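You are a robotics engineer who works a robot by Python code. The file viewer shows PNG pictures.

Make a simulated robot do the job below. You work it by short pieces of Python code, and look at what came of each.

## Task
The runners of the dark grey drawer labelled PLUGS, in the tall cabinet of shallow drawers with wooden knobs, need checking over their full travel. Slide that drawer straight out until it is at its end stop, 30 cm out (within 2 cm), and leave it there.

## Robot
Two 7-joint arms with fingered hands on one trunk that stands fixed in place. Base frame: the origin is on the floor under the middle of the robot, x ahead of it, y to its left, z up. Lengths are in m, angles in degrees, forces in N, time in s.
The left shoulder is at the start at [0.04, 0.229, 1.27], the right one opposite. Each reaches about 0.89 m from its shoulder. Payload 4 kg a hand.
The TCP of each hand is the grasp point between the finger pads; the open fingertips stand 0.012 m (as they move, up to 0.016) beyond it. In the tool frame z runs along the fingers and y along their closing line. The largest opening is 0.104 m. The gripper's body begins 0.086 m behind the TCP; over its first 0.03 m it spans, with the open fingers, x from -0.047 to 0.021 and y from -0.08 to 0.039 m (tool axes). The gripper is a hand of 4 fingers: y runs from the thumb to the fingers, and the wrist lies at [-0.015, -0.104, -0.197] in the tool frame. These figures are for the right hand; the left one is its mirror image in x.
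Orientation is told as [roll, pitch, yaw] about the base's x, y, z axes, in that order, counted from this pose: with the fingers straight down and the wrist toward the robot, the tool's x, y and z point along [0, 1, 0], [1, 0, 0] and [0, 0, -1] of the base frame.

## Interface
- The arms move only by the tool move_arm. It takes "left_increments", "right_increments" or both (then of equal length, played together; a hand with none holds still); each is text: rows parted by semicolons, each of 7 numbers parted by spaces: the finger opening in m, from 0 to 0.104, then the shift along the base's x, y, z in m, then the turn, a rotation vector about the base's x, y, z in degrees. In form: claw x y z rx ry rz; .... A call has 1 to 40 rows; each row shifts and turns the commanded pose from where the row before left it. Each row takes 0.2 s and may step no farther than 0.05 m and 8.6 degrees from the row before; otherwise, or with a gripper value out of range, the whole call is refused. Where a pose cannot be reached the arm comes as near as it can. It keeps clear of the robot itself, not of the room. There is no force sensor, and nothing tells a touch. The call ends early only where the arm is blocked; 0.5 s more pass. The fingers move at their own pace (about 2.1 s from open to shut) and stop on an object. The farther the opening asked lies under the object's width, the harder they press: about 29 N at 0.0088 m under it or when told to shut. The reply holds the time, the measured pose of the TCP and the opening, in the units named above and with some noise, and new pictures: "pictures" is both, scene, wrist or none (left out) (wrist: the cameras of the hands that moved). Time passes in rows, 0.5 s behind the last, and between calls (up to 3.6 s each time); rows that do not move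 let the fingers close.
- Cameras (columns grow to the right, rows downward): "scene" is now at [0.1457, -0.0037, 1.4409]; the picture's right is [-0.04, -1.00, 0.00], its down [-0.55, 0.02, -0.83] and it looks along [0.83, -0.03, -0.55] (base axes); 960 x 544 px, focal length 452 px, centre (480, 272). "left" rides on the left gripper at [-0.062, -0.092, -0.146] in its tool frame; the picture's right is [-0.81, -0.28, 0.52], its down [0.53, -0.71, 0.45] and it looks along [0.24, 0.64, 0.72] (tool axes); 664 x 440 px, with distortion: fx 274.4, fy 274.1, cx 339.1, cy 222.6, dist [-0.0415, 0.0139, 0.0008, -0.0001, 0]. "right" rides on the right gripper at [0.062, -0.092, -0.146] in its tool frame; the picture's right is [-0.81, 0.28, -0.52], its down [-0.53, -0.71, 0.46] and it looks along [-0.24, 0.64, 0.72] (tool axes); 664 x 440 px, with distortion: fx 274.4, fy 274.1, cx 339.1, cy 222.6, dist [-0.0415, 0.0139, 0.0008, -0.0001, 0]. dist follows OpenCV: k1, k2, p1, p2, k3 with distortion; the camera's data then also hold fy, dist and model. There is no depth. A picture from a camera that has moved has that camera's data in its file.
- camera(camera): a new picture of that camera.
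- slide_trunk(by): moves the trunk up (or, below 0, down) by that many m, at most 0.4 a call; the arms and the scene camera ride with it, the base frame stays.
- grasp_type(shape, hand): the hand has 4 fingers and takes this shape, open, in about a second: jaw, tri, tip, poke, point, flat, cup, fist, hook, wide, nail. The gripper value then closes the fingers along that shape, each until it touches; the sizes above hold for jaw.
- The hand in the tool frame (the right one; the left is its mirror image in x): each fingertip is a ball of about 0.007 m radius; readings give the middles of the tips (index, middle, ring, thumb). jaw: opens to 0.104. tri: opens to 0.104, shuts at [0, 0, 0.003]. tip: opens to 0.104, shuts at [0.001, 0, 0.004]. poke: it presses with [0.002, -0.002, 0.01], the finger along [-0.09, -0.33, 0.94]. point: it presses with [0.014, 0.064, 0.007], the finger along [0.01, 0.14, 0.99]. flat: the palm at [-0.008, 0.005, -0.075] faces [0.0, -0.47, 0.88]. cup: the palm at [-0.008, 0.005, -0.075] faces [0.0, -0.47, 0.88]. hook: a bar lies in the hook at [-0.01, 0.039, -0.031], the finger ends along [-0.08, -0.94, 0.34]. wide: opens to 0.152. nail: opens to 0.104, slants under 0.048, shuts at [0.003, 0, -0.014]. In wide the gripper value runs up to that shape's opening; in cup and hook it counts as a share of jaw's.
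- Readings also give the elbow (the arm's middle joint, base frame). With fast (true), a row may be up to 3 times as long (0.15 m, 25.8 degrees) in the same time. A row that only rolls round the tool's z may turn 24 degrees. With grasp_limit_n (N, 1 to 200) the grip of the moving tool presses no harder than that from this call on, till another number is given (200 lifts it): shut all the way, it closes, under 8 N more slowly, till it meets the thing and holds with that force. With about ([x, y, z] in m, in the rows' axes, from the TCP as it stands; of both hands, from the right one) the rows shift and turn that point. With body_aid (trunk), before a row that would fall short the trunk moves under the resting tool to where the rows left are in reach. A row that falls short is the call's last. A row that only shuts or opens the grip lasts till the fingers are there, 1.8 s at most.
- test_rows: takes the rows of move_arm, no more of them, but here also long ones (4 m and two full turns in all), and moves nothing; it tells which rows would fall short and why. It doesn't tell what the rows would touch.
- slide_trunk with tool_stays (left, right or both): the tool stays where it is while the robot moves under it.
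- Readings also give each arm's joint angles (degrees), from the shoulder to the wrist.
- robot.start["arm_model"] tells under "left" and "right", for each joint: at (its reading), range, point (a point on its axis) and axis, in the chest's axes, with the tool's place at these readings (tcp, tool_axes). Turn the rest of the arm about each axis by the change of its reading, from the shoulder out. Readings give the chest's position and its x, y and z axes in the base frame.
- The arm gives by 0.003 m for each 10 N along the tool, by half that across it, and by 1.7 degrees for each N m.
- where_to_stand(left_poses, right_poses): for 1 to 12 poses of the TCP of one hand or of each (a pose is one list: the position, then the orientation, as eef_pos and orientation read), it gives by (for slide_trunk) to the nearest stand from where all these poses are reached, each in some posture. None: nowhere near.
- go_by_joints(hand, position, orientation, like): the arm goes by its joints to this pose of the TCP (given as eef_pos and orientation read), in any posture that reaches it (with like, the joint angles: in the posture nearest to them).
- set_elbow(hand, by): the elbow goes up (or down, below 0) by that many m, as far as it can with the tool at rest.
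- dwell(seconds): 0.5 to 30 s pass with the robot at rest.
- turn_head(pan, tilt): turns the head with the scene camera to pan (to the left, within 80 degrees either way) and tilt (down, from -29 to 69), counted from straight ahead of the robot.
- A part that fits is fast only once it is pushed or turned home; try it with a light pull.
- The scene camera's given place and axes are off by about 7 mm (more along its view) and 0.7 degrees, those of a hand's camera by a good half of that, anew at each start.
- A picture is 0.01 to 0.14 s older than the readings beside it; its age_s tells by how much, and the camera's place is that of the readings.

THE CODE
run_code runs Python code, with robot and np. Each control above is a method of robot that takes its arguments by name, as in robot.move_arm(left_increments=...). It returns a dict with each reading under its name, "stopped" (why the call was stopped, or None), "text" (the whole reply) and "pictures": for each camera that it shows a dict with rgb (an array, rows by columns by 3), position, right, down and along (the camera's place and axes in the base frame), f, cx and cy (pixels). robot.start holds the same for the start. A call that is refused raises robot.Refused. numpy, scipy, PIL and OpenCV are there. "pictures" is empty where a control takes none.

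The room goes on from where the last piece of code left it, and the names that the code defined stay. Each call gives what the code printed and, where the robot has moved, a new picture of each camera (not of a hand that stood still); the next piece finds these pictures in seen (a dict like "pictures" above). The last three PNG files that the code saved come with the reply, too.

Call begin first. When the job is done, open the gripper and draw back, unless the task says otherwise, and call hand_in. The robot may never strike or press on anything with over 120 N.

Request:
begin()

```text
The code runs in /workdir/runs/start0.
time: 0.0
left_eef_pos: [0.5825, 0.1877, 1.3536]
left_orientation: [0.0, 0.1, 0.1]
left_grip_width: 0.1036
left_shape: jaw
left_fingertips: [[-0.0056, 0.0572, 0.0029], [0.011, 0.0587, 0.0041], [0.0278, 0.0599, 0.0001], [0.0004, -0.0589, 0.0019]]
left_joint angles: [102.7, 35.2, -57.4, 91.2, 69.1, -107.0, 47.0]
left_elbow: [0.3273, 0.4094, 1.3534]
right_eef_pos: [0.3924, -0.2283, 1.4469]
right_orientation: [-0.2, 0.0, 0.0]
right_grip_width: 0.1036
right_shape: jaw
right_fingertips: [[0.006, 0.058, 0.0031], [-0.0111, 0.0587, 0.0042], [-0.0273, 0.0595, 0.0004], [-0.0002, -0.059, 0.0016]]
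right_joint angles: [129.2, 49.4, -63.8, 107.4, 99.6, -115.8, 60.4]
right_elbow: [0.2198, -0.4738, 1.4389]
trunk travel left (down, up): [-0.475, 0.032]
chest position: [0.0167, -0.0007, 1.2712]
chest axes: [[0.9999, 0.0, -0.0136], [0.0, 1.0, 0.0], [0.0136, 0.0, 0.9999]]
head pan, tilt: [-2.2, 32.6]
at 0 s; pictures: scene, right, left
```

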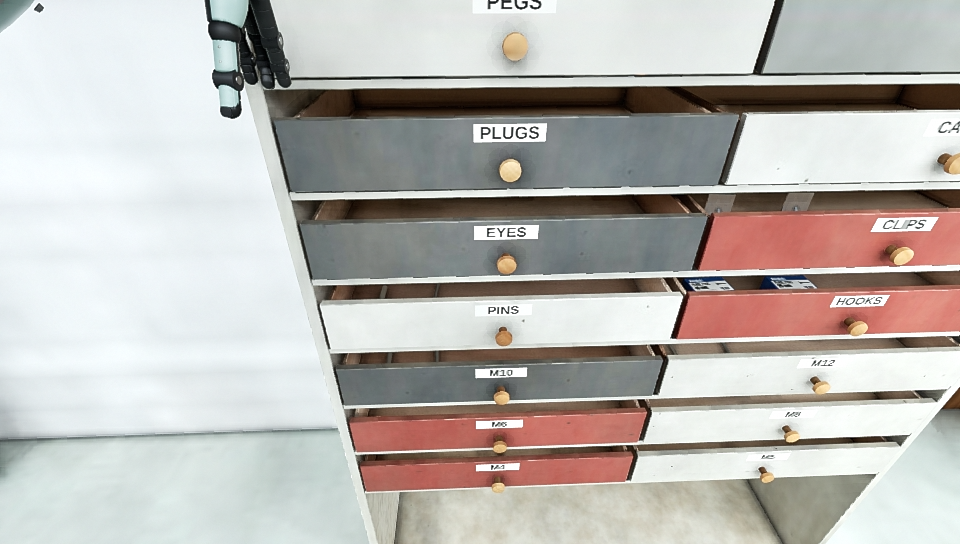

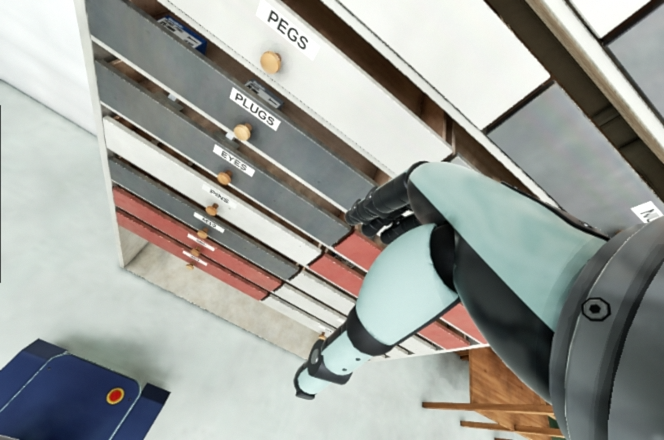

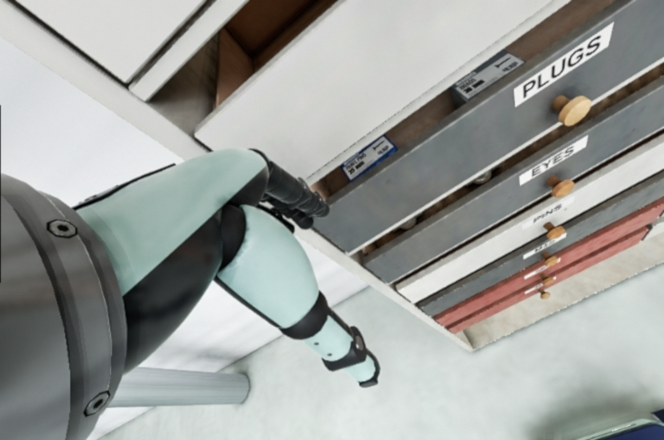

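```python
import numpy as np, cv2
from PIL import Image
S=robot.start
print(S.keys())
for k,p in S['pictures'].items():
    print(k,{a:(b if a!='rgb' else b.shape) for a,b in p.items()})
print(S['arm_model'])
for k,p in S['pictures'].items():
    Image.fromarray(p['rgb']).save(f'/tmp/s_{k}.png')
def crop(p,box,name,s=4):
    im=Image.fromarray(p['rgb']).crop(box); im=im.resize((im.width*s,im.height*s),Image.BICUBIC); im.save(name)
crop(S['pictures']['scene'],(440,100,600,220),'a.png',6)
crop(S['pictures']['right'],(190,70,310,190),'b.png',6)
crop(S['pictures']['left'],(510,40,630,160),'c.png',6)
```

```text
dict_keys(['stopped', 'text', 'time', 'left_eef_pos', 'left_orientation', 'left_grip_width', 'left_shape', 'left_fingertips', 'left_joint angles', 'left_elbow', 'right_eef_pos', 'right_orientation', 'right_grip_width', 'right_shape', 'right_fingertips', 'right_joint angles', 'right_elbow', 'trunk travel left (down, up)', 'chest position', 'chest axes', 'head pan, tilt', 'pictures', 'arm_model'])
scene {'position': array([ 0.1457, -0.0037,  1.4409]), 'right': array([-3.870e-02, -9.992e-01,  5.000e-04]), 'down': array([-0.5504,  0.0209, -0.8346]), 'along': array([ 0.834 , -0.0326, -0.5508]), 'f': 452.1, 'cx': 480.0, 'cy': 272.0, 'age_s': 0.034, 'rgb': (544, 960, 3)}
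right {'position': array([ 0.3007, -0.1653,  1.5925]), 'right': array([ 0.2724, -0.8093,  0.5202]), 'down': array([-0.714 , -0.5325, -0.4545]), 'along': array([ 0.6449, -0.2477, -0.723 ]), 'f': 274.4, 'cx': 339.1, 'cy': 222.6, 'fy': 274.1, 'dist': array([-0.0415,  0.0139,  0.0008, -0.0001,  0.    ]), 'model': 'radial', 'age_s': 0.043, 'rgb': (440, 664, 3)}
left {'position': array([0.49  , 0.1249, 1.4974]), 'right': array([-0.2731, -0.8098, -0.5193]), 'down': array([-0.7145,  0.5323, -0.4541]), 'along': array([ 0.6441,  0.2469, -0.724 ]), 'f': 274.4, 'cx': 339.1, 'cy': 222.6, 'fy': 274.1, 'dist': array([-0.0415,  0.0139,  0.0008, -0.0001,  0.    ]), 'model': 'radial', 'age_s': 0.05, 'rgb': (440, 664, 3)}
{'left': {'at': [102.71, 35.16, -57.41, 91.22, 69.05, -106.97, 47.05], 'range': [[-66.0, 170.0], [-23.0, 147.0], [-147.0, 147.0], [2.0, 144.0], [-164.0, 164.0], [-115.0, 115.0], [-172.0, 172.0]], 'point': [[0.0227, 0.1579, 0.0007], [0.0227, 0.2289, 0.0007], [0.1049, 0.2884, 0.0204], [0.3072, 0.4063, 0.0857], [0.3648, 0.3527, 0.1558], [0.4354, 0.2023, 0.2916], [0.4697, 0.2025, 0.2485]], 'axis': [[0.0, -1.0, 0.0], [-0.2332, 0.0, 0.9724], [-0.795, -0.5759, -0.1907], [0.4981, -0.4403, -0.747], [-0.3292, 0.7009, -0.6327], [-0.5711, -0.6814, -0.4578], [-0.6232, -0.0031, 0.7821]], 'slides': [False, False, False, False, False, False, False], 'tcp': [0.5452, 0.188, 0.0972], 'tool_axes': [[-0.002, 1.0, 0.0024], [0.9996, 0.0019, 0.027], [0.027, 0.0025, -0.9996]]}, 'right': {'at': [129.16, 49.4, -63.76, 107.43, 99.62, -115.78, 60.39], 'range': [[-66.0, 170.0], [-23.0, 147.0], [-147.0, 147.0], [2.0, 144.0], [-164.0, 164.0], [-115.0, 115.0], [-172.0, 172.0]], 'point': [[0.0227, -0.1579, 0.0007], [0.0227, -0.2289, 0.0007], [0.0743, -0.3074, 0.0439], [0.2019, -0.4727, 0.1682], [0.2264, -0.4102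, 0.2496], [0.2432, -0.242, 0.3816], [0.2775, -0.2421, 0.3386]], 'axis': [[0.0, -1.0, 0.0], [0.6419, 0.0, -0.7668], [0.499, -0.7592, 0.4178], [-0.8332, -0.2877, 0.4723], [0.078, 0.7844, 0.6154], [0.679, -0.4937, 0.5433], [0.6234, -0.0031, -0.7819]], 'slides': [False, False, False, False, False, False, False], 'tcp': [0.353, -0.2277, 0.1872], 'tool_axes': [[0.0016, 1.0, -0.0026], [0.9996, -0.0015, 0.0274], [0.0274, -0.0027, -0.9996]]}}
at 0 s; pictures: a.png, b.png, c.png
```

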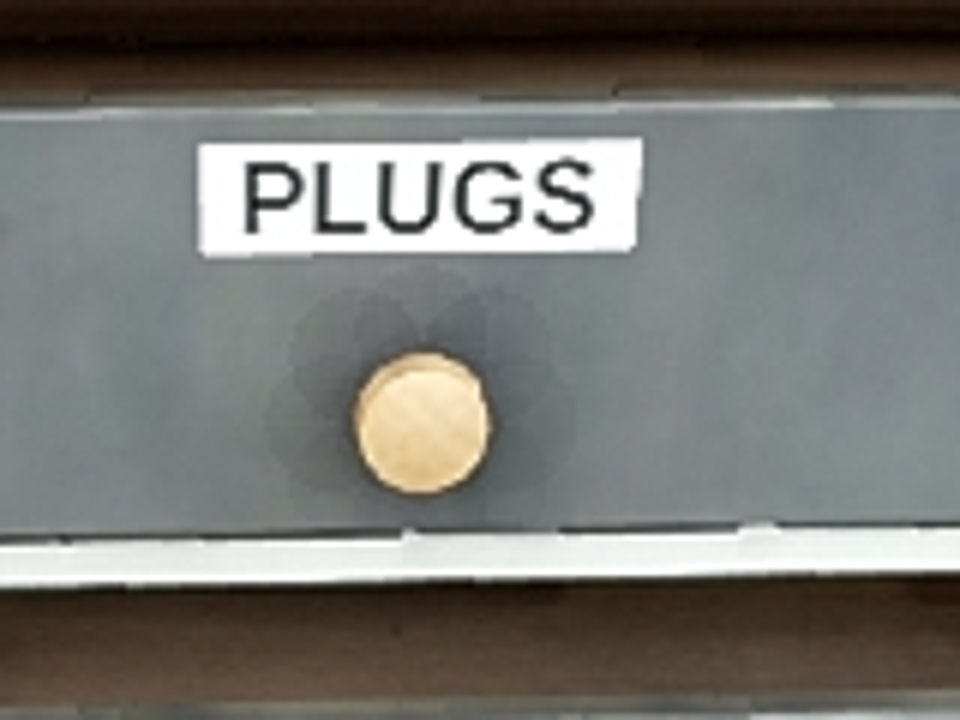

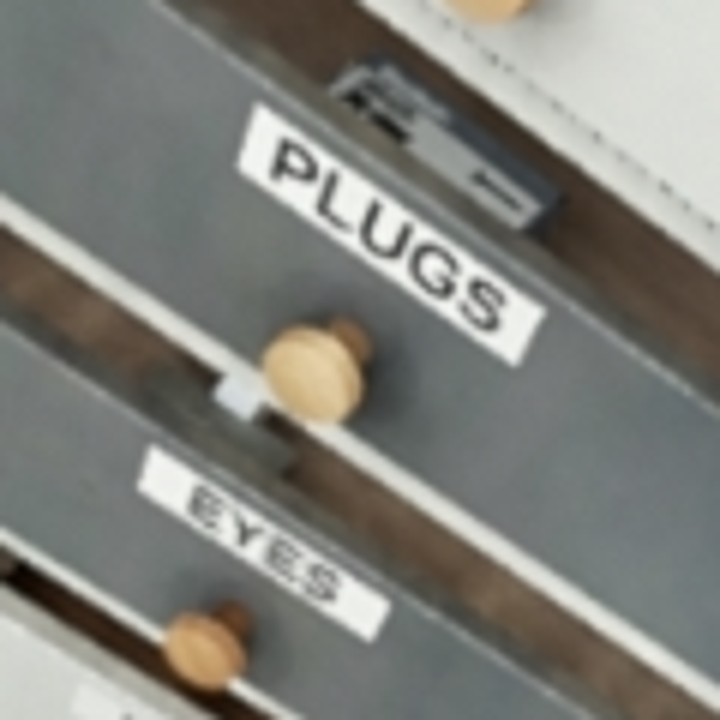

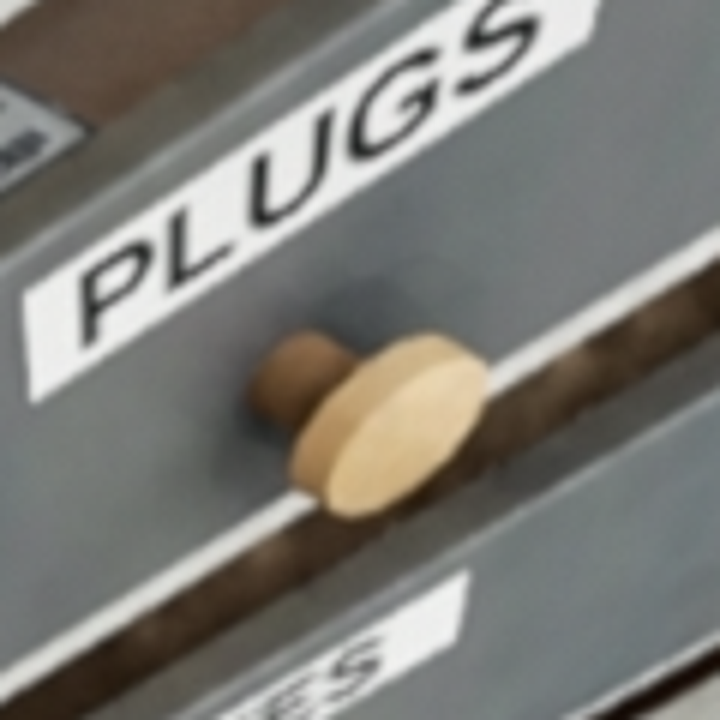

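```python
def ray(p,uv):
    if 'dist' in p:
        K=np.array([[p['f'],0,p['cx']],[0,p['fy'],p['cy']],[0,0,1]])
        x,y=cv2.undistortPoints(np.array([[uv]],float),K,np.array(p['dist'],float))[0,0]
    else:
        x=(uv[0]-p['cx'])/p['f'];y=(uv[1]-p['cy'])/p['f']
    d=x*np.array(p['right'])+y*np.array(p['down'])+np.array(p['along'])
    return np.array(p['position']),d/np.linalg.norm(d)
def proj(p,X):
    v=np.array(X)-p['position']; c=np.array([v@p['right'],v@p['down'],v@p['along']])
    if 'dist' in p:
        K=np.array([[p['f'],0,p['cx']],[0,p['fy'],p['cy']],[0,0,1]])
        return cv2.projectPoints(c[None],np.zeros(3),np.zeros(3),K,np.array(p['dist'],float))[0][0,0]
    return np.array([p['cx']+p['f']*c[0]/c[2],p['cy']+p['f']*c[1]/c[2]])
def tri(obs):
    A=np.zeros((3,3));b=np.zeros(3)
    for p,uv in obs:
        o,d=ray(p,uv);M=np.eye(3)-np.outer(d,d);A+=M;b+=M@o
    X=np.linalg.solve(A,b)
    return X,[np.round(proj(p,X)-uv,1) for p,uv in obs]
P0=S['pictures'];sc,r,l=P0['scene'],P0['right'],P0['left']
a=lambda x,y:(440+x/6,100+y/6); b=lambda x,y:(190+x/6,70+y/6); c=lambda x,y:(510+x/6,40+y/6)
print('knob',tri([(sc,a(423,432)),(r,b(308,378)),(l,c(408,438))]))
print('label TL',tri([(sc,a(198,145)),(r,b(258,101)),(l,c(22,293))]))
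print('label BL',tri([(sc,a(201,256)),(r,b(236,165)),(l,c(32,404))]))
print('label BR',tri([(sc,a(635,247)),(r,b(518,367)),(l,c(591,38))]))
print('label TR',tri([(sc,a(644,139)),(r,b(546,309))]))
print('eyes knob',tri([(sc,(507,266)),(r,b(201,653)),(l,(565,189))]))
print('pegs knob',tri([(sc,(515,46)),(r,(270,62))]))
print('drawer BL',tri([(sc,(289,192)),(l,(347,254))]))
print('drawer BR',tri([(sc,(719,185)),(r,(343,221))]))
print('drawer TL',tri([(sc,(274,120)),(r,(88,-5))]))
```

```text
knob (array([ 0.67190626, -0.06059483,  1.23531832]), [array([-0.8,  2.7]), array([ 0.2, -1.5]), array([ 2.7, -2.1])])
label TL (array([ 0.6978555 , -0.01546055,  1.28662114]), [array([-1. ,  2.6]), array([ 0.4, -1.7]), array([ 2.5, -1.7])])
label BL (array([ 0.69689902, -0.01539069,  1.26446419]), [array([-1.4,  2.5]), array([ 0.5, -1.5]), array([ 2.6, -1.7])])
label BR (array([ 0.69763882, -0.10686298,  1.26382346]), [array([-0.1,  3.4]), array([ 0.1, -2.3]), array([ 3.3, -2.3])])
label TR (array([ 0.68990625, -0.10729288,  1.29065326]), [array([1.6, 1.2]), array([-0.5, -1.4])])
eyes knob (array([ 0.67156838, -0.06024273,  1.09797726]), [array([-1.2,  2.8]), array([ 0.5, -1.9]), array([ 2.9, -1.1])])
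pegs knob (array([ 0.67135377, -0.06191901,  1.37659562]), [array([0.9, 0.9]), array([-0.3, -1. ])])
drawer BL (array([0.6947568 , 0.22483406, 1.20703116]), [array([-3.9,  0.2]), array([ 2.5, -2.4])])
drawer BR (array([ 0.621377  , -0.29334971,  1.2403178 ]), [array([-1.9, -0.9]), array([0.4, 1.2])])
drawer TL (array([0.66508046, 0.19730329, 1.29866272]), [array([8.1, 6.1]), array([-6.9, -9.4])])
at 0 s; pictures: none, as the robot has not moved
```

```python
views={}
for n,(pan,tilt) in {'up':(-15,-5),'right':(-45,35),'down':(0,65)}.items():
    R=robot.turn_head(pan=pan,tilt=tilt)
    views[n]=R['pictures']['scene']; Image.fromarray(views[n]['rgb']).save(f'v_{n}.png')
R=robot.turn_head(pan=-8,tilt=25)
print(R['text'])
```

```text
time: 5.9
left_eef_pos: [0.5816, 0.1881, 1.3504]
left_orientation: [0.1, 0.1, 0.1]
left_grip_width: 0.1036
left_shape: jaw
left_fingertips: [[-0.0056, 0.0572, 0.0029], [0.011, 0.0587, 0.0041], [0.0278, 0.0599, 0.0001], [0.0004, -0.0589, 0.0019]]
left_joint angles: [102.6, 35.2, -57.4, 91.3, 69.0, -107.0, 47.0]
left_elbow: [0.3233, 0.4064, 1.3509]
right_eef_pos: [0.3924, -0.2269, 1.4463]
right_orientation: [-0.2, 0.0, 0.0]
right_grip_width: 0.1036
right_shape: jaw
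right_fingertips: [[0.006, 0.058, 0.0031], [-0.0111, 0.0587, 0.0042], [-0.0273, 0.0595, 0.0004], [-0.0002, -0.059, 0.0016]]
right_joint angles: [129.1, 49.5, -63.8, 107.5, 99.6, -115.8, 60.4]
right_elbow: [0.2212, -0.4721, 1.4351]
trunk travel left (down, up): [-0.475, 0.032]
chest position: [0.0167, -0.0007, 1.2712]
chest axes: [[0.9999, 0.0, -0.0136], [0.0, 1.0, 0.0], [0.0136, 0.0, 0.9999]]
head pan, tilt: [-8.1, 25.1]
at 6 s; pictures: scene, v_up.png, v_right.png, v_down.png
```

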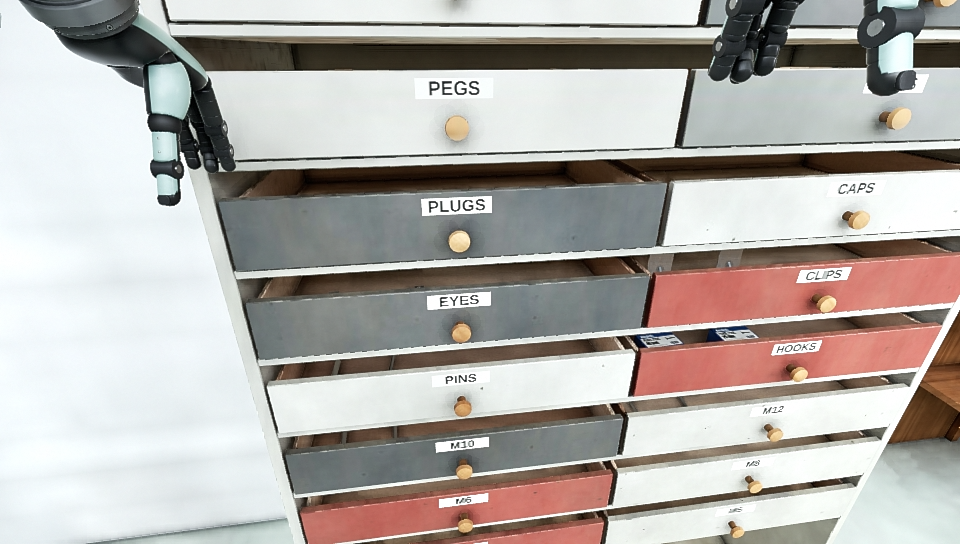

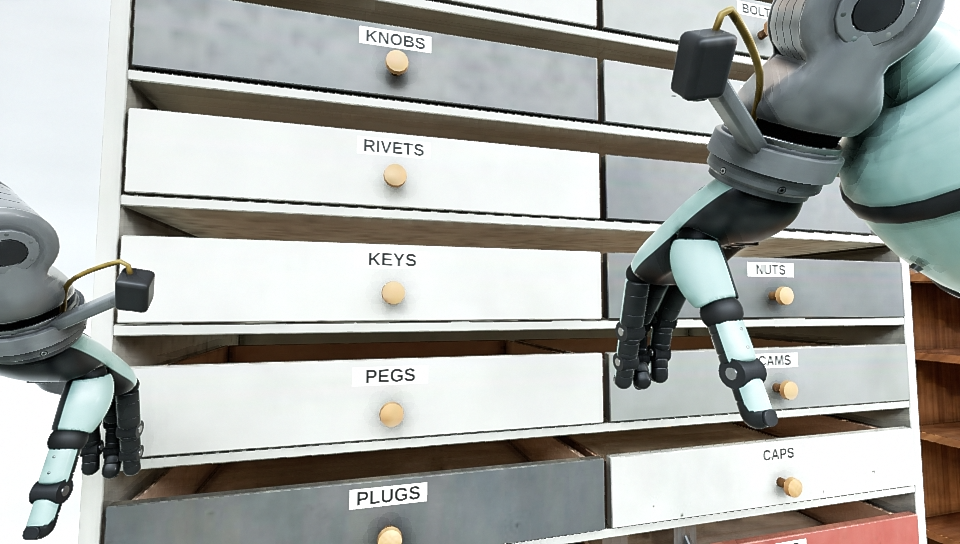

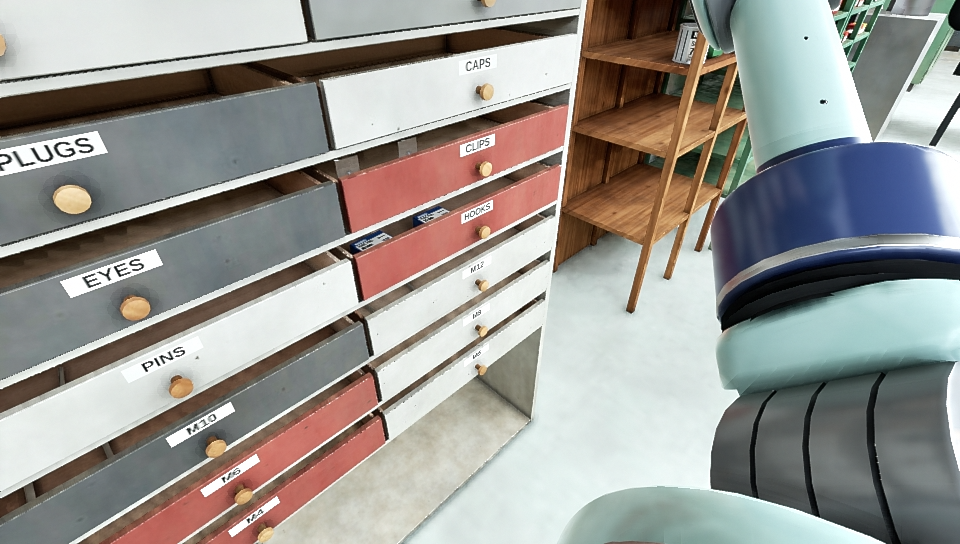

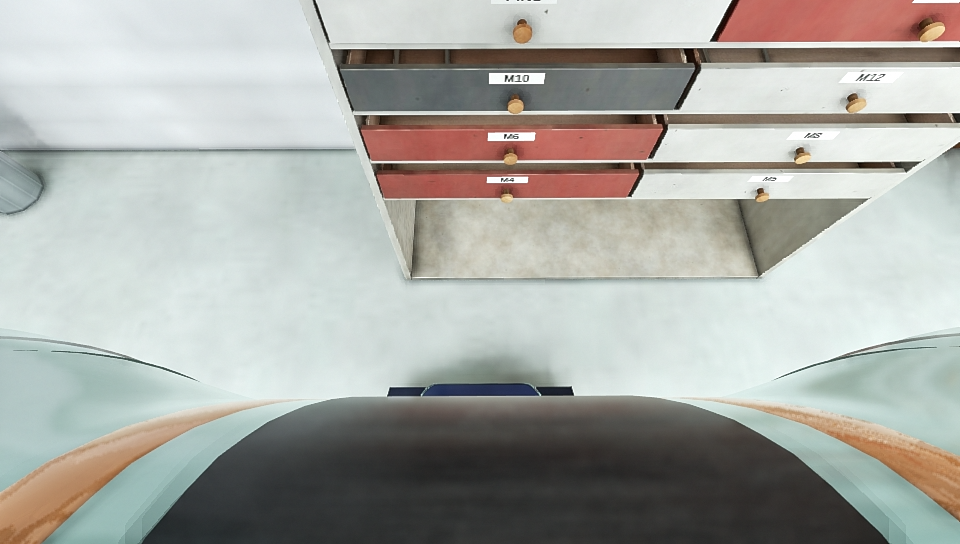

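```python
from scipy.spatial.transform import Rotation as Ro
R0=np.array([[0,1,0],[1,0,0],[0,0,-1]],float).T
def o2R(o): return Ro.from_euler('xyz',o,degrees=True).as_matrix()@R0
def R2o(R): return Ro.from_matrix(R@R0.T).as_euler('xyz',degrees=True)
def rot(ax,deg): 
    ax=np.array(ax,float); return Ro.from_rotvec(ax/np.linalg.norm(ax)*np.radians(deg)).as_matrix()
def mkR(phi,tilt):
    # z along +x; y = direction phi (0: +base y, 90: up); then tilt z toward y by tilt
    z=np.array([1.,0,0]); y=np.array([0,np.cos(np.radians(phi)),np.sin(np.radians(phi))]); x=np.cross(y,z)
    R=np.array([x,y,z]).T
    return rot(x,-tilt)@R
print(mkR(0,20))
import warnings; warnings.filterwarnings('ignore')
K=np.array([0.678,-0.061,1.236])
for hand,phis in (('right',(-45,0,45,90)),('left',(225,180,135,90))):
  for phi in phis:
    for tilt in (0,15,30):
        R=mkR(phi,tilt);o=R2o(R)
        poses=[list(np.round(K+[dx,0,0],4))+list(np.round(o,2)) for dx in (0,-0.1,-0.2,-0.3,-0.35)]
        poses=[[float(v) for v in p] for p in poses]
        try:
            res=robot.where_to_stand(**{hand+'_poses':poses})
            print(hand,phi,tilt,res['text'][:200].replace('\n',' | '))
        except robot.Refused as e: print(hand,phi,tilt,'ref',e)
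```

```text
[[ 0.         -0.34202014  0.93969262]
 [ 0.          0.93969262  0.34202014]
 [-1.          0.          0.        ]]
right -45 0 by: -0.2
right -45 15 by: -0.2
right -45 30 by: -0.1
right 0 0 by: -0.3
right 0 15 by: -0.3
right 0 30 by: -0.3
right 45 0 by: -0.4
right 45 15 by: -0.4
right 45 30 by: -0.4
right 90 0 by: -0.4
right 90 15 by: 0.0
right 90 30 by: 0.0
left 225 0 by: -0.3
left 225 15 by: -0.2
left 225 30 by: -0.1
left 180 0 by: -0.3
left 180 15 by: -0.3
left 180 30 by: -0.2
left 135 0 by: -0.4
left 135 15 by: -0.3
left 135 30 by: 0.0
left 90 0 by: None
left 90 15 by: 0.0
left 90 30 by: -0.1
at 6 s; pictures: scene
```

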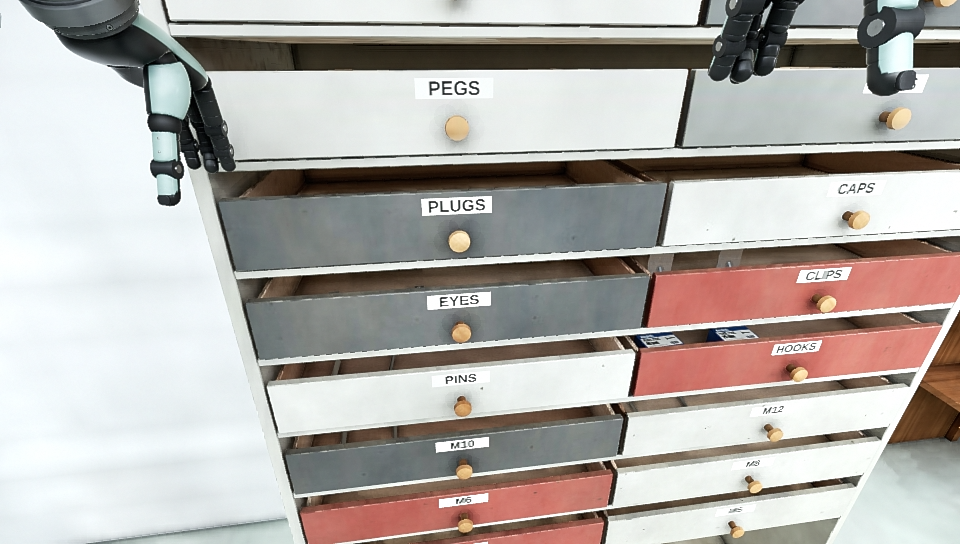

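```python
st={'last':R}
def upd(R):
    st['last']=R; return R
def pose(hand):
    R=st['last']; return np.array(R[hand+'_eef_pos']),o2R(R[hand+'_orientation'])
def rows_between(p0,Ra,p1,Rb,g,step=0.025,astep=5,n=None):
    dp=np.array(p1)-p0; rv=Ro.from_matrix(Rb@Ra.T).as_rotvec(degrees=True)
    if n is None: n=max(1,int(np.ceil(max(np.linalg.norm(dp)/step,np.linalg.norm(rv)/astep))))
    return [[g,*(dp/n),*(rv/n)] for _ in range(n)]
def txt(rows): return '; '.join(' '.join(f'{v:.5f}' for v in r) for r in rows)
def brief(R,hand):
    print('t',R['time'],'stopped',R['stopped'],hand,R[hand+'_eef_pos'],R[hand+'_orientation'],'w',R[hand+'_grip_width'],'q',R[hand+'_joint angles'],'elb',R[hand+'_elbow'],'chest',R['chest position'])
R=upd(robot.turn_head(pan=55,tilt=25)); Image.fromarray(R['pictures']['scene']['rgb']).save('v_left.png')
R=upd(robot.turn_head(pan=0,tilt=15))
p,Rl=pose('left')
pl1=np.array([0.48,0.30,1.38]); Rl1=o2R([0,-10,-15])
pl2=np.array([0.44,0.38,1.45]); Rl2=o2R([0,-40,-80])
rowsL=rows_between(p,Rl,pl1,Rl1,0.104)+rows_between(pl1,Rl1,pl2,Rl2,0.104)
print(len(rowsL)); print(robot.test_rows(left_increments=txt(rowsL))['text'])
```

```text
22
every row is in reach
left fingertips at the last pose, as now bent (base frame): [[0.44, 0.333, 1.487], [0.457, 0.335, 1.487], [0.474, 0.34, 1.491], [0.43, 0.423, 1.412]]
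at 9 s; pictures: scene, v_left.png
```

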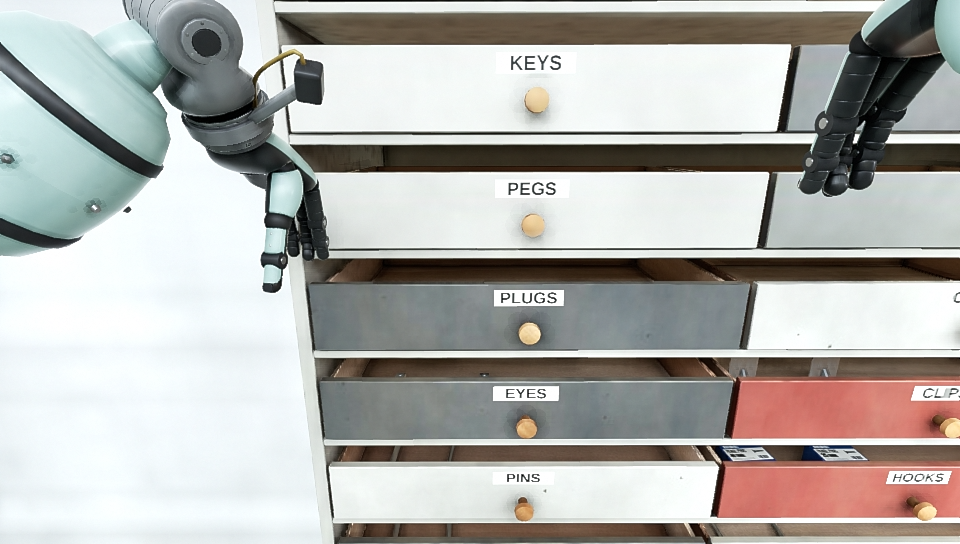

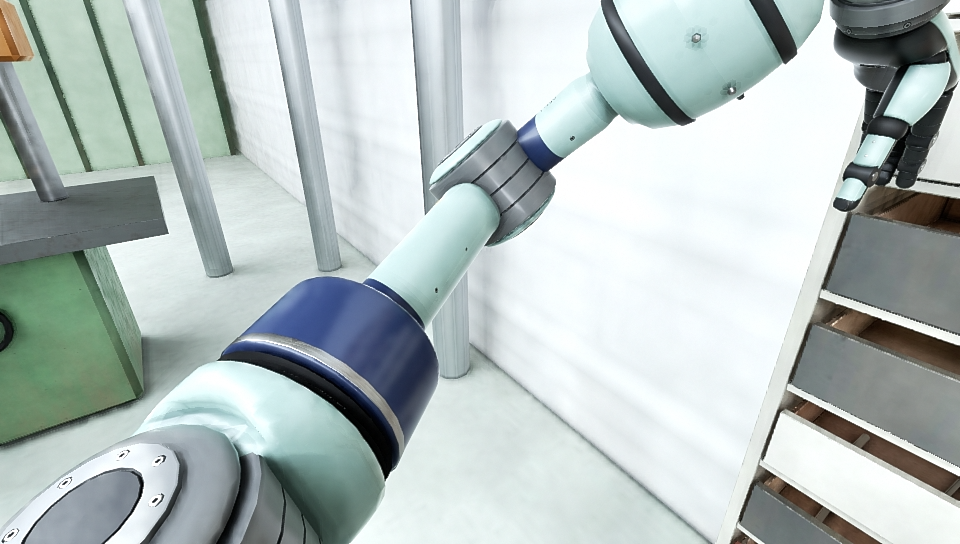

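```python
R=upd(robot.move_arm(left_increments=txt(rowsL),pictures='both')); brief(R,'left'); brief(R,'right')
PL1=R['pictures']
```

```text
t 14.1 stopped None left [0.4407, 0.3784, 1.4506] [-0.1, -40.1, -79.9] w 0.1035 q [88.1, 61.3, -25.2, 70.1, 138.3, -101.2, -35.0] elb [0.216, 0.5271, 1.2872] chest [0.0176, -0.0006, 1.2666]
t 14.1 stopped None right [0.3926, -0.2267, 1.4466] [-0.2, 0.0, 0.0] w 0.1036 q [129.4, 49.1, -63.7, 106.7, 99.5, -116.1, 60.1] elb [0.2207, -0.4714, 1.4323] chest [0.0176, -0.0006, 1.2666]
at 14 s; pictures: scene, left
```

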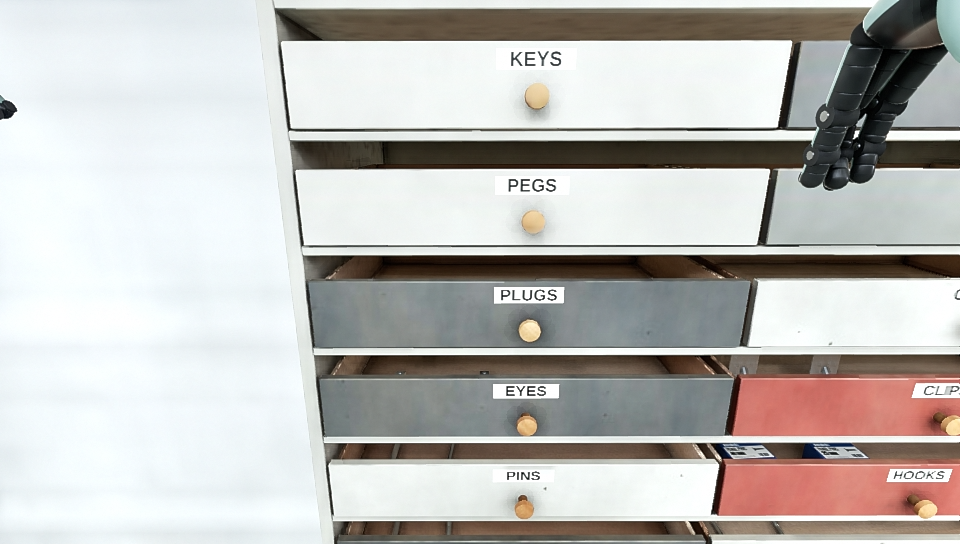

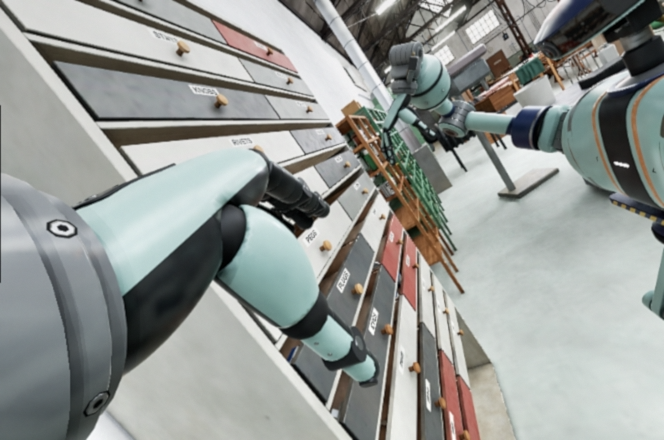

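```python
R=upd(robot.slide_trunk(by=-0.28)); brief(R,'right'); brief(R,'left')
p,Rr=pose('right')
for phi in (-60,-45,-30,-15,0,20):
  for tilt in (0,10,20):
    Rg=mkR(phi,tilt)
    pre=K+[-0.12,0,0]
    rows=rows_between(p,Rr,pre,Rg,0.07,0.05,8)
    n1=len(rows)
    rows+=rows_between(pre,Rg,K,Rg,0.07,n=3)+rows_between(K,Rg,K+[-0.32,0,0],Rg,0.0,n=8)+rows_between(K,Rg,K+[-0.04,0,0],Rg,0.07,n=1)
    t=robot.test_rows(right_increments=txt(rows))['text']
    print(phi,tilt,n1,len(rows),t.split('right fingertips')[0][:400].replace('\n',' | '))
```

```text
t 18.1 stopped None right [0.3915, -0.2275, 1.168] [-0.2, 0.0, 0.0] w 0.1036 q [129.0, 49.4, -64.2, 107.1, 99.2, -115.4, 60.0] elb [0.2207, -0.4708, 1.1582] chest [0.0148, 0.0001, 0.9908]
t 18.1 stopped None left [0.4392, 0.3802, 1.1721] [-0.3, -39.8, -79.7] w 0.1035 q [87.3, 61.0, -24.5, 69.9, 137.7, -101.4, -35.4] elb [0.2179, 0.5258, 1.0091] chest [0.0148, 0.0001, 0.9908]
-60 0 20 32 every row is in reach | 
-60 10 21 33 every row is in reach | 
-60 20 21 33 every row is in reach | 
-45 0 19 31 every row is in reach | 
-45 10 19 31 every row is in reach | 
-45 20 20 32 every row is in reach | 
-30 0 18 30 every row is in reach | 
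-30 10 18 30 every row is in reach | 
-30 20 19 31 every row is in reach | 
-15 0 17 29 every row is in reach | 
-15 10 17 29 every row is in reach | 
-15 20 18 30 every row is in reach | 
0 0 15 27 every row is in reach | 
0 10 16 28 every row is in reach | 
0 20 17 29 every row is in reach | 
20 0 14 26 right hand would fall short: row 26 (row 26: joint 4 at its end (1 is at the shoulder); short by 0.041 m and 0.0 degrees; the last pose is in reach with the trunk moved by -0.05 m; with body_aid the robot looks for a place from which the rows are in reach) | 
20 10 15 27 right hand would fall short: row 26, 27 (row 26: joint 4 at its end (1 is at the shoulder); short by 0.011 m and 0.0 degrees; the last pose is in reach with the trunk moved by -0.05 m; with body_aid the robot looks for a place from which the rows are in reach) | 
20 20 16 28 right hand would fall short: row 28 (row 28: joint 4 at its end (1 is at the shoulder); short by 0.041 m and 0.0 degrees; the last pose is in reach with the trunk moved by -0.05 m; with body_aid the robot looks for a place from which the rows are in reach) |
at 18 s; pictures: scene, right, left
```

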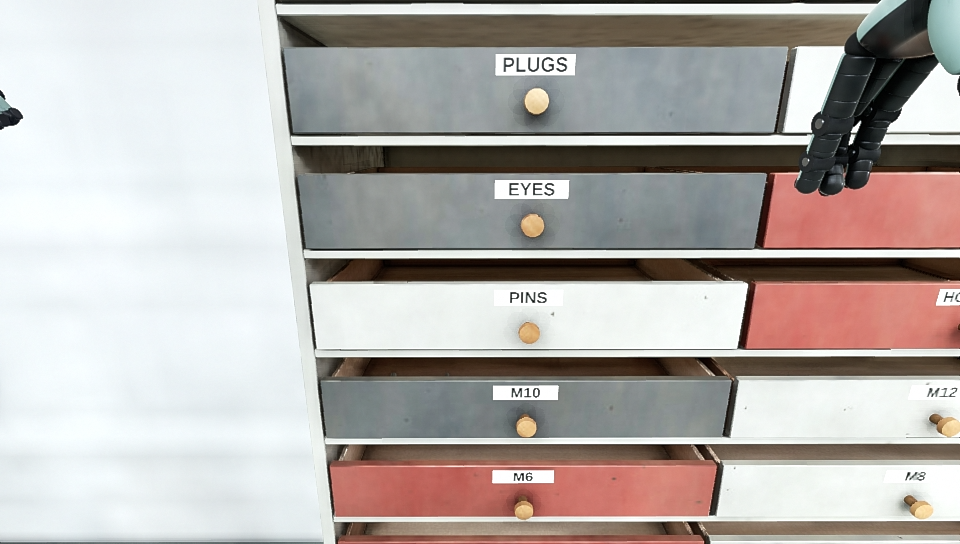

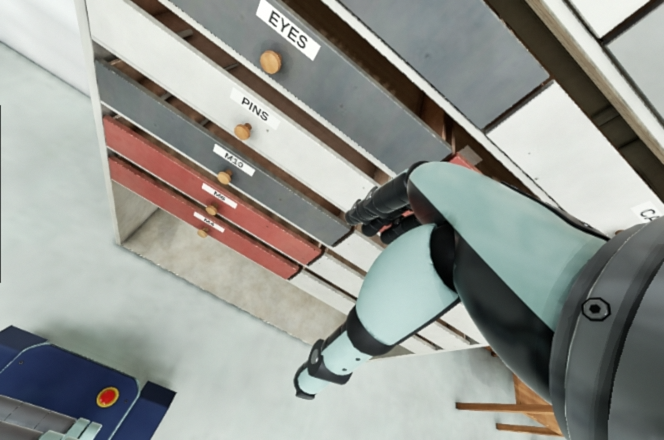

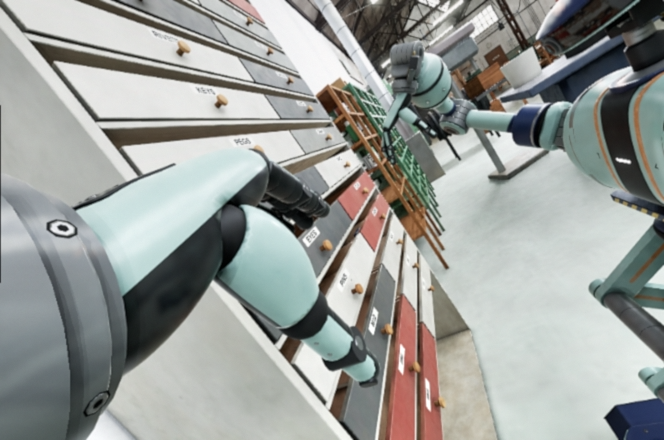

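```python
PL2=dict(seen)
Rg=mkR(-20,0)
p,Rr=pose('right')
pre=K+[-0.13,0,0]
rows=rows_between(p,Rr,pre,Rg,0.104,0.025,5)
print(len(rows),robot.test_rows(right_increments=txt(rows))['text'])
R=upd(robot.move_arm(right_increments=txt(rows))); brief(R,'right')
R=upd(robot.grasp_type(shape='tri',hand='right')); print(R['right_fingertips'])
p,Rl=pose('left')
rows=rows_between(p,Rl,np.array([0.46,0.37,1.27]),o2R([0,-35,-70]),0.104)
t=robot.test_rows(left_increments=txt(rows))['text'];print(t)
if t.startswith('every'):
    R=upd(robot.move_arm(left_increments=txt(rows))); brief(R,'left')
R=upd(robot.turn_head(pan=-8,tilt=-8))
```

```text
27 every row is in reach
right fingertips at the last pose, as now bent (base frame): [[0.55, -0.008, 1.209], [0.551, -0.001, 1.225], [0.547, 0.005, 1.241], [0.549, -0.116, 1.255]]
t 24.5 stopped None right [0.5475, -0.0612, 1.2341] [-90.0, 19.7, 90.2] w 0.1036 q [125.6, 41.3, -77.5, 110.8, 72.2, -54.6, -52.5] elb [0.2585, -0.4369, 1.1557] chest [0.0135, 0.0, 0.9888]
[[0.0098, 0.0587, 0.0025], [-0.0091, 0.0593, 0.0037], [-0.0242, -0.0076, -0.0514], [-0.0002, -0.059, 0.0016]]
every row is in reach
left fingertips at the last pose, as now bent (base frame): [[0.47, 0.322, 1.301], [0.486, 0.326, 1.301], [0.502, 0.333, 1.305], [0.443, 0.414, 1.234]]
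t 27.7 stopped None left [0.4582, 0.3704, 1.2694] [0.3, -35.2, -70.2] w 0.1035 q [112.6, 49.7, -32.2, 53.3, 119.9, -107.5, -28.0] elb [0.2479, 0.4806, 1.1022] chest [0.0135, -0.0001, 0.9888]
at 29 s; pictures: scene, right, left
```

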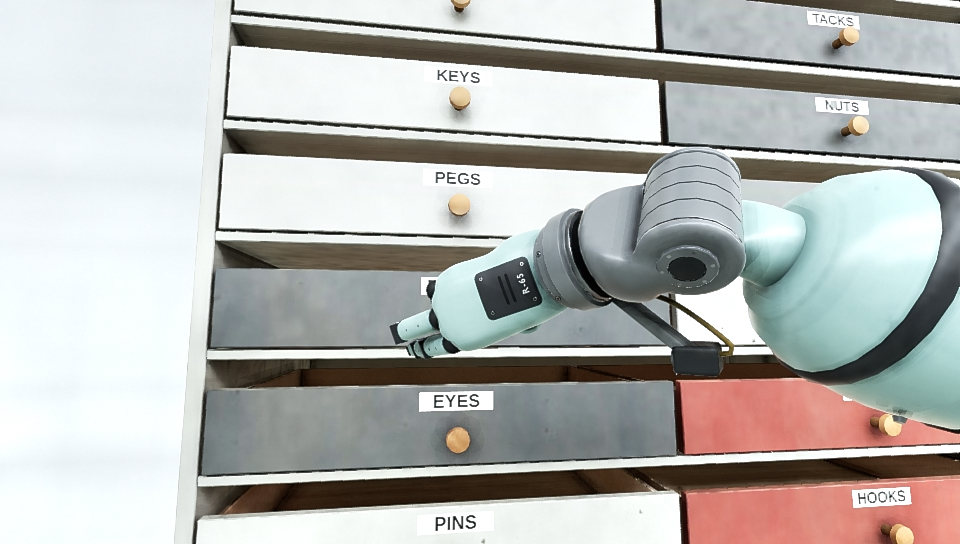

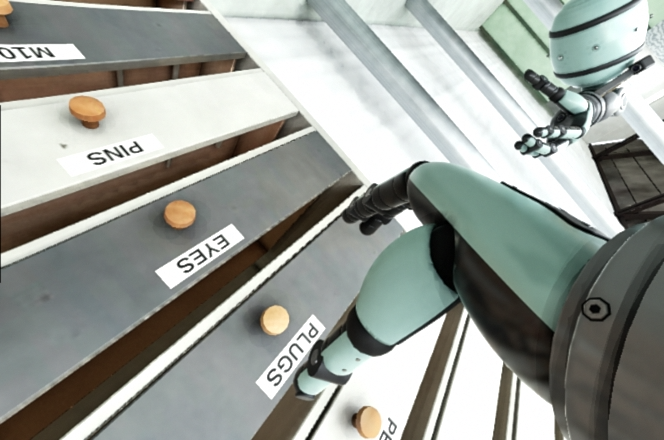

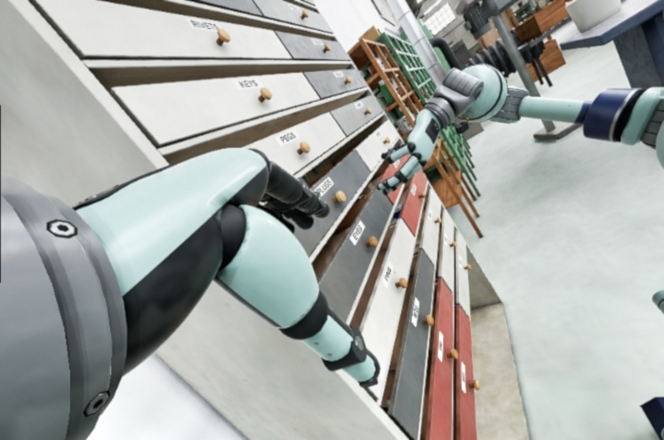

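```python
PA=dict(seen)
cmd={'p':pre.copy(),'R':Rg.copy()}
def go(p1,g,R1=None,step=0.02,n=None,hold=0,**kw):
    R1=cmd['R'] if R1 is None else R1
    rows=rows_between(cmd['p'],cmd['R'],p1,R1,g,step,4,n)+[[g,0,0,0,0,0,0]]*hold
    R=upd(robot.move_arm(right_increments=txt(rows),**kw)); cmd['p']=np.array(p1,float); cmd['R']=R1
    brief(R,'right'); return R
R=go(np.array([0.625,-0.061,1.236]),0.06,hold=3,pictures='both')
PB=R['pictures']; print(R['right_fingertips'])
Kf=np.array([0.672,-0.0606,1.2353])
def mark(p,pts,box,name,s=6):
    im=np.array(Image.fromarray(p['rgb']).crop(box).resize(((box[2]-box[0])*s,(box[3]-box[1])*s),Image.BICUBIC))
    for X in pts:
        u=(proj(p,X)+0.5-np.array(box[:2]))*s
        cv2.drawMarker(im,(int(u[0]),int(u[1])),(255,0,0),cv2.MARKER_CROSS,14,1)
    Image.fromarray(im).save(name)
def tips(R): 
    return [np.array(R['right_eef_pos'])+o2R(R['right_orientation'])@np.array(t) for t in R['right_fingertips']]
print(proj(PA['right'],Kf),proj(PB['right'],Kf))
mark(PA['right'],[Kf],(230,280,350,400),'a.png')
mark(PB['right'],[Kf]+tips(R),(240,200,400,390),'b.png',5)
```

```text
t 30.7 stopped None right [0.6236, -0.0617, 1.2338] [-90.0, 19.7, 90.2] w 0.0597 q [121.3, 36.8, -79.6, 97.6, 73.2, -48.3, -62.6] elb [0.289, -0.4112, 1.1482] chest [0.013, 0.0008, 0.991]
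[[0.0093, 0.0366, 0.0038], [-0.0092, 0.0371, 0.0046], [-0.0254, -0.0076, -0.0546], [0.0008, -0.0377, 0.003]]
[274.26271634 313.98854412] [309.8984831  295.60057134]
at 31 s; pictures: scene, right, a.png, b.png
```

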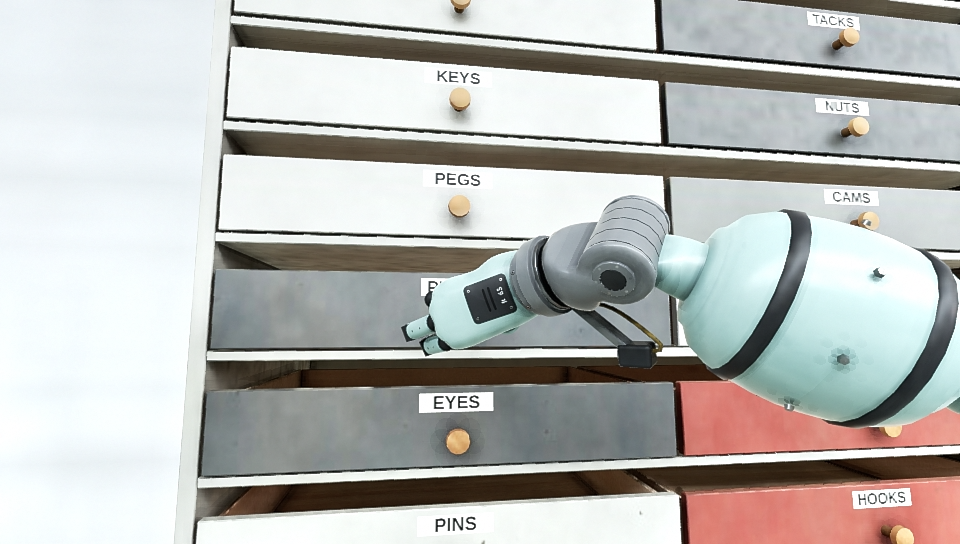

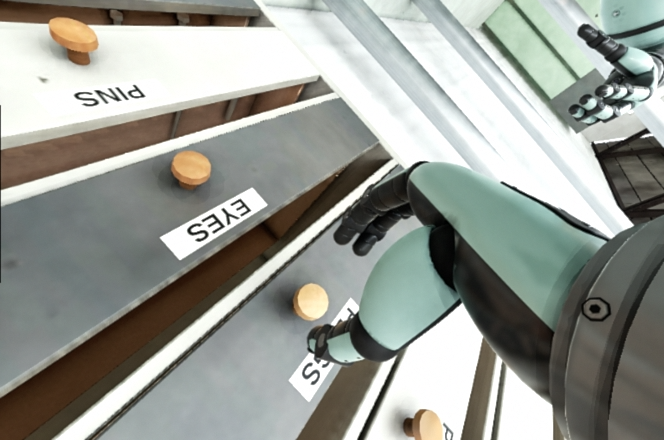

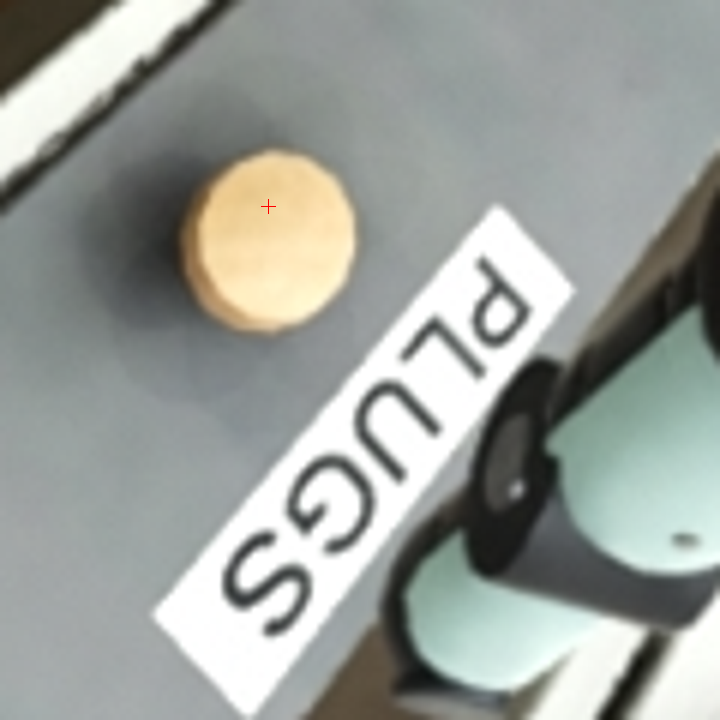

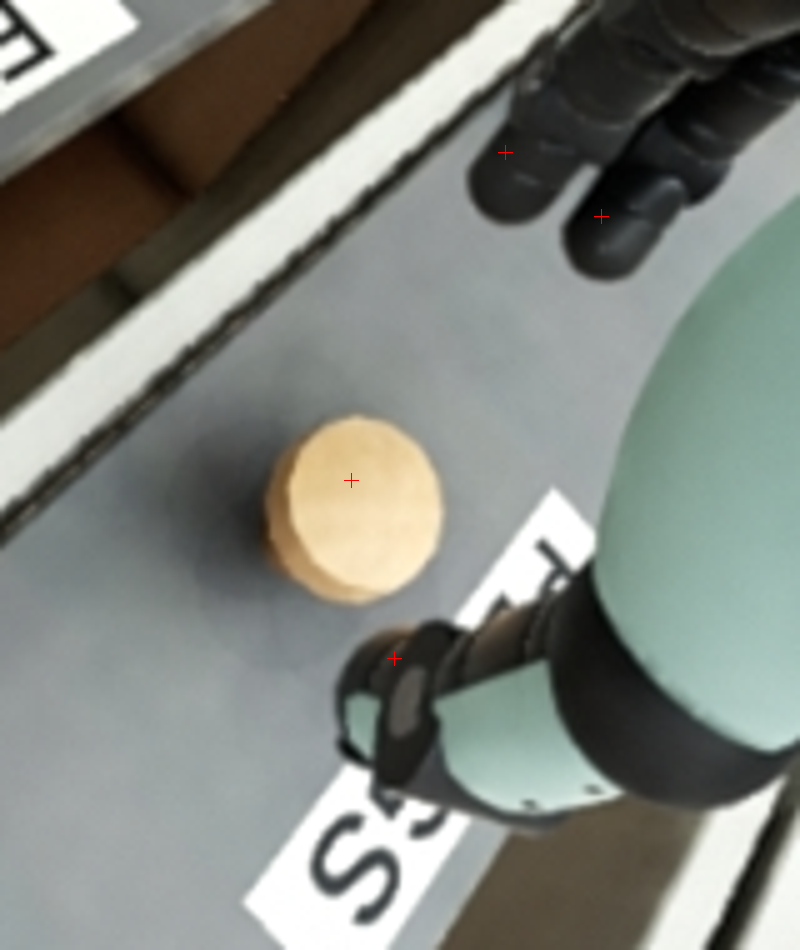

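```python
from scipy.optimize import least_squares
RB=R
def adj(p,d):
    M=np.array([p['right'],p['down'],p['along']]).T
    q=dict(p); q['position']=p['position']+M@d[:3]; M2=M@Ro.from_rotvec(d[3:]).as_matrix()
    q['right'],q['down'],q['along']=M2.T; return q
def cz(box0,s): return lambda x,y:(box0[0]+x/s-0.5,box0[1]+y/s-0.5)
a=cz((440,100),6);b=cz((190,70),6);c=cz((510,40),6);A=cz((230,280),6);B=cz((240,200),5)
obs=[('s',sc,'k',a(423,432)),('r',r,'k',b(308,378)),('l',l,'k',c(408,438)),('r',PA['right'],'k',A(277,234)),('r',PB['right'],'k',B(366,504)),
('s',sc,'TL',a(198,145)),('r',r,'TL',b(258,101)),('l',l,'TL',c(22,293)),('r',PA['right'],'TL',A(576,291)),
('s',sc,'BL',a(201,256)),('r',r,'BL',b(236,165)),('l',l,'BL',c(32,404)),('r',PA['right'],'BL',A(498,203)),('r',PB['right'],'BL',B(554,487)),
('s',sc,'BR',a(635,247)),('r',r,'BR',b(518,367)),('l',l,'BR',c(591,38)),('r',PA['right'],'BR',A(151,613)),('r',PB['right'],'BR',B(243,903)),
('s',sc,'TR',a(644,139)),('r',r,'TR',b(546,309)),('r',PA['right'],'TR',A(248,720)),
('s',sc,'e',(506.5,265.5)),('r',r,'e',b(201,653)),('l',l,'e',(564.5,188.5)),('r',PA['right'],'e',(180,212.5)),('r',PB['right'],'e',(191,165)),('r',PL2['right'],'e',(270,62)),
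('s',PL2['scene'],'k',(536.5,100)),('s',PL2['scene'],'e',(532,225)),('s',PA['scene'],'e',(457.5,438)),('s',PL1['scene'],'k',(529.5,330.5)),
('l',PA['left'],'k',(341.5,196.5)),('l',PA['left'],'e',(373.5,241.5)),
]
T=tips(RB); fixed=[('r',PB['right'],T[0],B(510,183)),('r',PB['right'],T[1],B(605,238))]
names=['k','TL','BL','BR','TR','e']
x0=np.r_[np.zeros(18),Kf,[.698,-.015,1.287],[.698,-.015,1.264],[.698,-.107,1.264],[.698,-.107,1.287],[.672,-.06,1.098]]
def res(x):
    D={'s':x[:6],'r':x[6:12],'l':x[12:18]};X=dict(zip(names,x[18:].reshape(-1,3)));o=[]
    for cam,p,n,uv in obs: o+=list((proj(adj(p,D[cam]),X[n])-uv)/0.8)
    for cam,p,Xf,uv in fixed: o+=list((proj(adj(p,D[cam]),Xf)-uv)/1.0)
    for cam,f in (('s',1),('r',.6),('l',.6)): o+=list(D[cam][:3]/(.006*f))+list(D[cam][3:]/np.radians(.6*f))
    return np.array(o)
sol=least_squares(res,x0,x_scale=0.01); x=sol.x
D={'s':x[:6],'r':x[6:12],'l':x[12:18]};X=dict(zip(names,x[18:].reshape(-1,3)))
np.set_printoptions(precision=4,suppress=True,linewidth=150)
for k in D: print(k,D[k][:3],np.degrees(D[k][3:]))
for k in X: print(k,X[k])
print(np.round(sol.fun,1))
print('sd',np.sqrt(np.diag(np.linalg.inv(sol.jac.T@sol.jac)))[18:21])
def onplane(p,uv,xp):
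    o,d=ray(p,uv); return o+d*(xp-o[0])/d[0]
q=adj(PB['right'],D['r'])
e=[onplane(q,B(*uv),X['k'][0]) for uv in ((355,416),(378,592),(289,495),(443,512))]
print('radii',[np.linalg.norm(v-X['k']) for v in e])
# drawer-front direction from the scene camera
q=adj(PL1['scene'],D['s'])
for (u1,u2) in (((313,347),(745,345)),):
    o,d1=ray(q,u1);o,d2=ray(q,u2); print(o+d1*(1.207-o[2])/d1[2],o+d2*(1.207-o[2])/d2[2])
q=adj(views['down'],D['s'])
o,d1=ray(q,(412,278));o,d2=ray(q,(760,276.5)); print(o-d1*o[2]/d1[2],o-d2*o[2]/d2[2])
```

```text
s [-0.0006  0.0033 -0.0118] [-0.3584 -0.0878 -0.0059]
r [-0.0008 -0.0026  0.003 ] [ 0.2124  0.0397 -0.3401]
l [0.0021 0.0001 0.0003] [0.169  0.3639 0.1962]
k [ 0.6691 -0.0602  1.2363]
TL [ 0.6938 -0.0147  1.2885]
BL [ 0.6935 -0.0147  1.2657]
BR [ 0.6933 -0.1051  1.2658]
TR [ 0.6931 -0.1054  1.2886]
e [ 0.6704 -0.0604  1.0963]
[ 0.3 -0.4  0.1  0.8 -0.2 -0.4 -0.1 -0.4  0.1  0.2  0.4 -0.3  0.  -0.3  0.1  0.  -0.1 -0.6 -0.1 -0.3  0.3  0.3 -0.1  0.3 -0.2 -0.5  0.2  0.5 -0.4
  0.5 -0.5 -0.5  0.1 -0.2 -0.1 -0.3 -0.1  0.4 -0.1  0.  -0.1 -0.  -0.   0.1  0.2 -0.4  0.7  1.  -0.4  0.8 -0.6 -1.2  0.5  1.6 -0.6 -0.5 -0.3  0.
  0.4 -0.2  0.1  0.6 -0.4  0.5  0.1 -0.5  0.8 -0.1 -0.  -1.4  0.4  0.5 -0.1  0.6 -2.  -0.6 -0.1 -0.  -0.2 -0.7  0.8  0.6  0.1 -0.9  0.6  0.   0.1
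  0.5  1.   0.5]
sd [0.0011 0.0009 0.0006]
radii [np.float64(0.014046758493097736), np.float64(0.01304053391049249), np.float64(0.012913806030063158), np.float64(0.013571107927558685)]
[0.683  0.2223 1.207 ] [ 0.6902 -0.35    1.207 ]
[0.7071 0.2311 0.    ] [ 0.7098 -0.9453  0.    ]
at 31 s; pictures: none, as the robot has not moved
```

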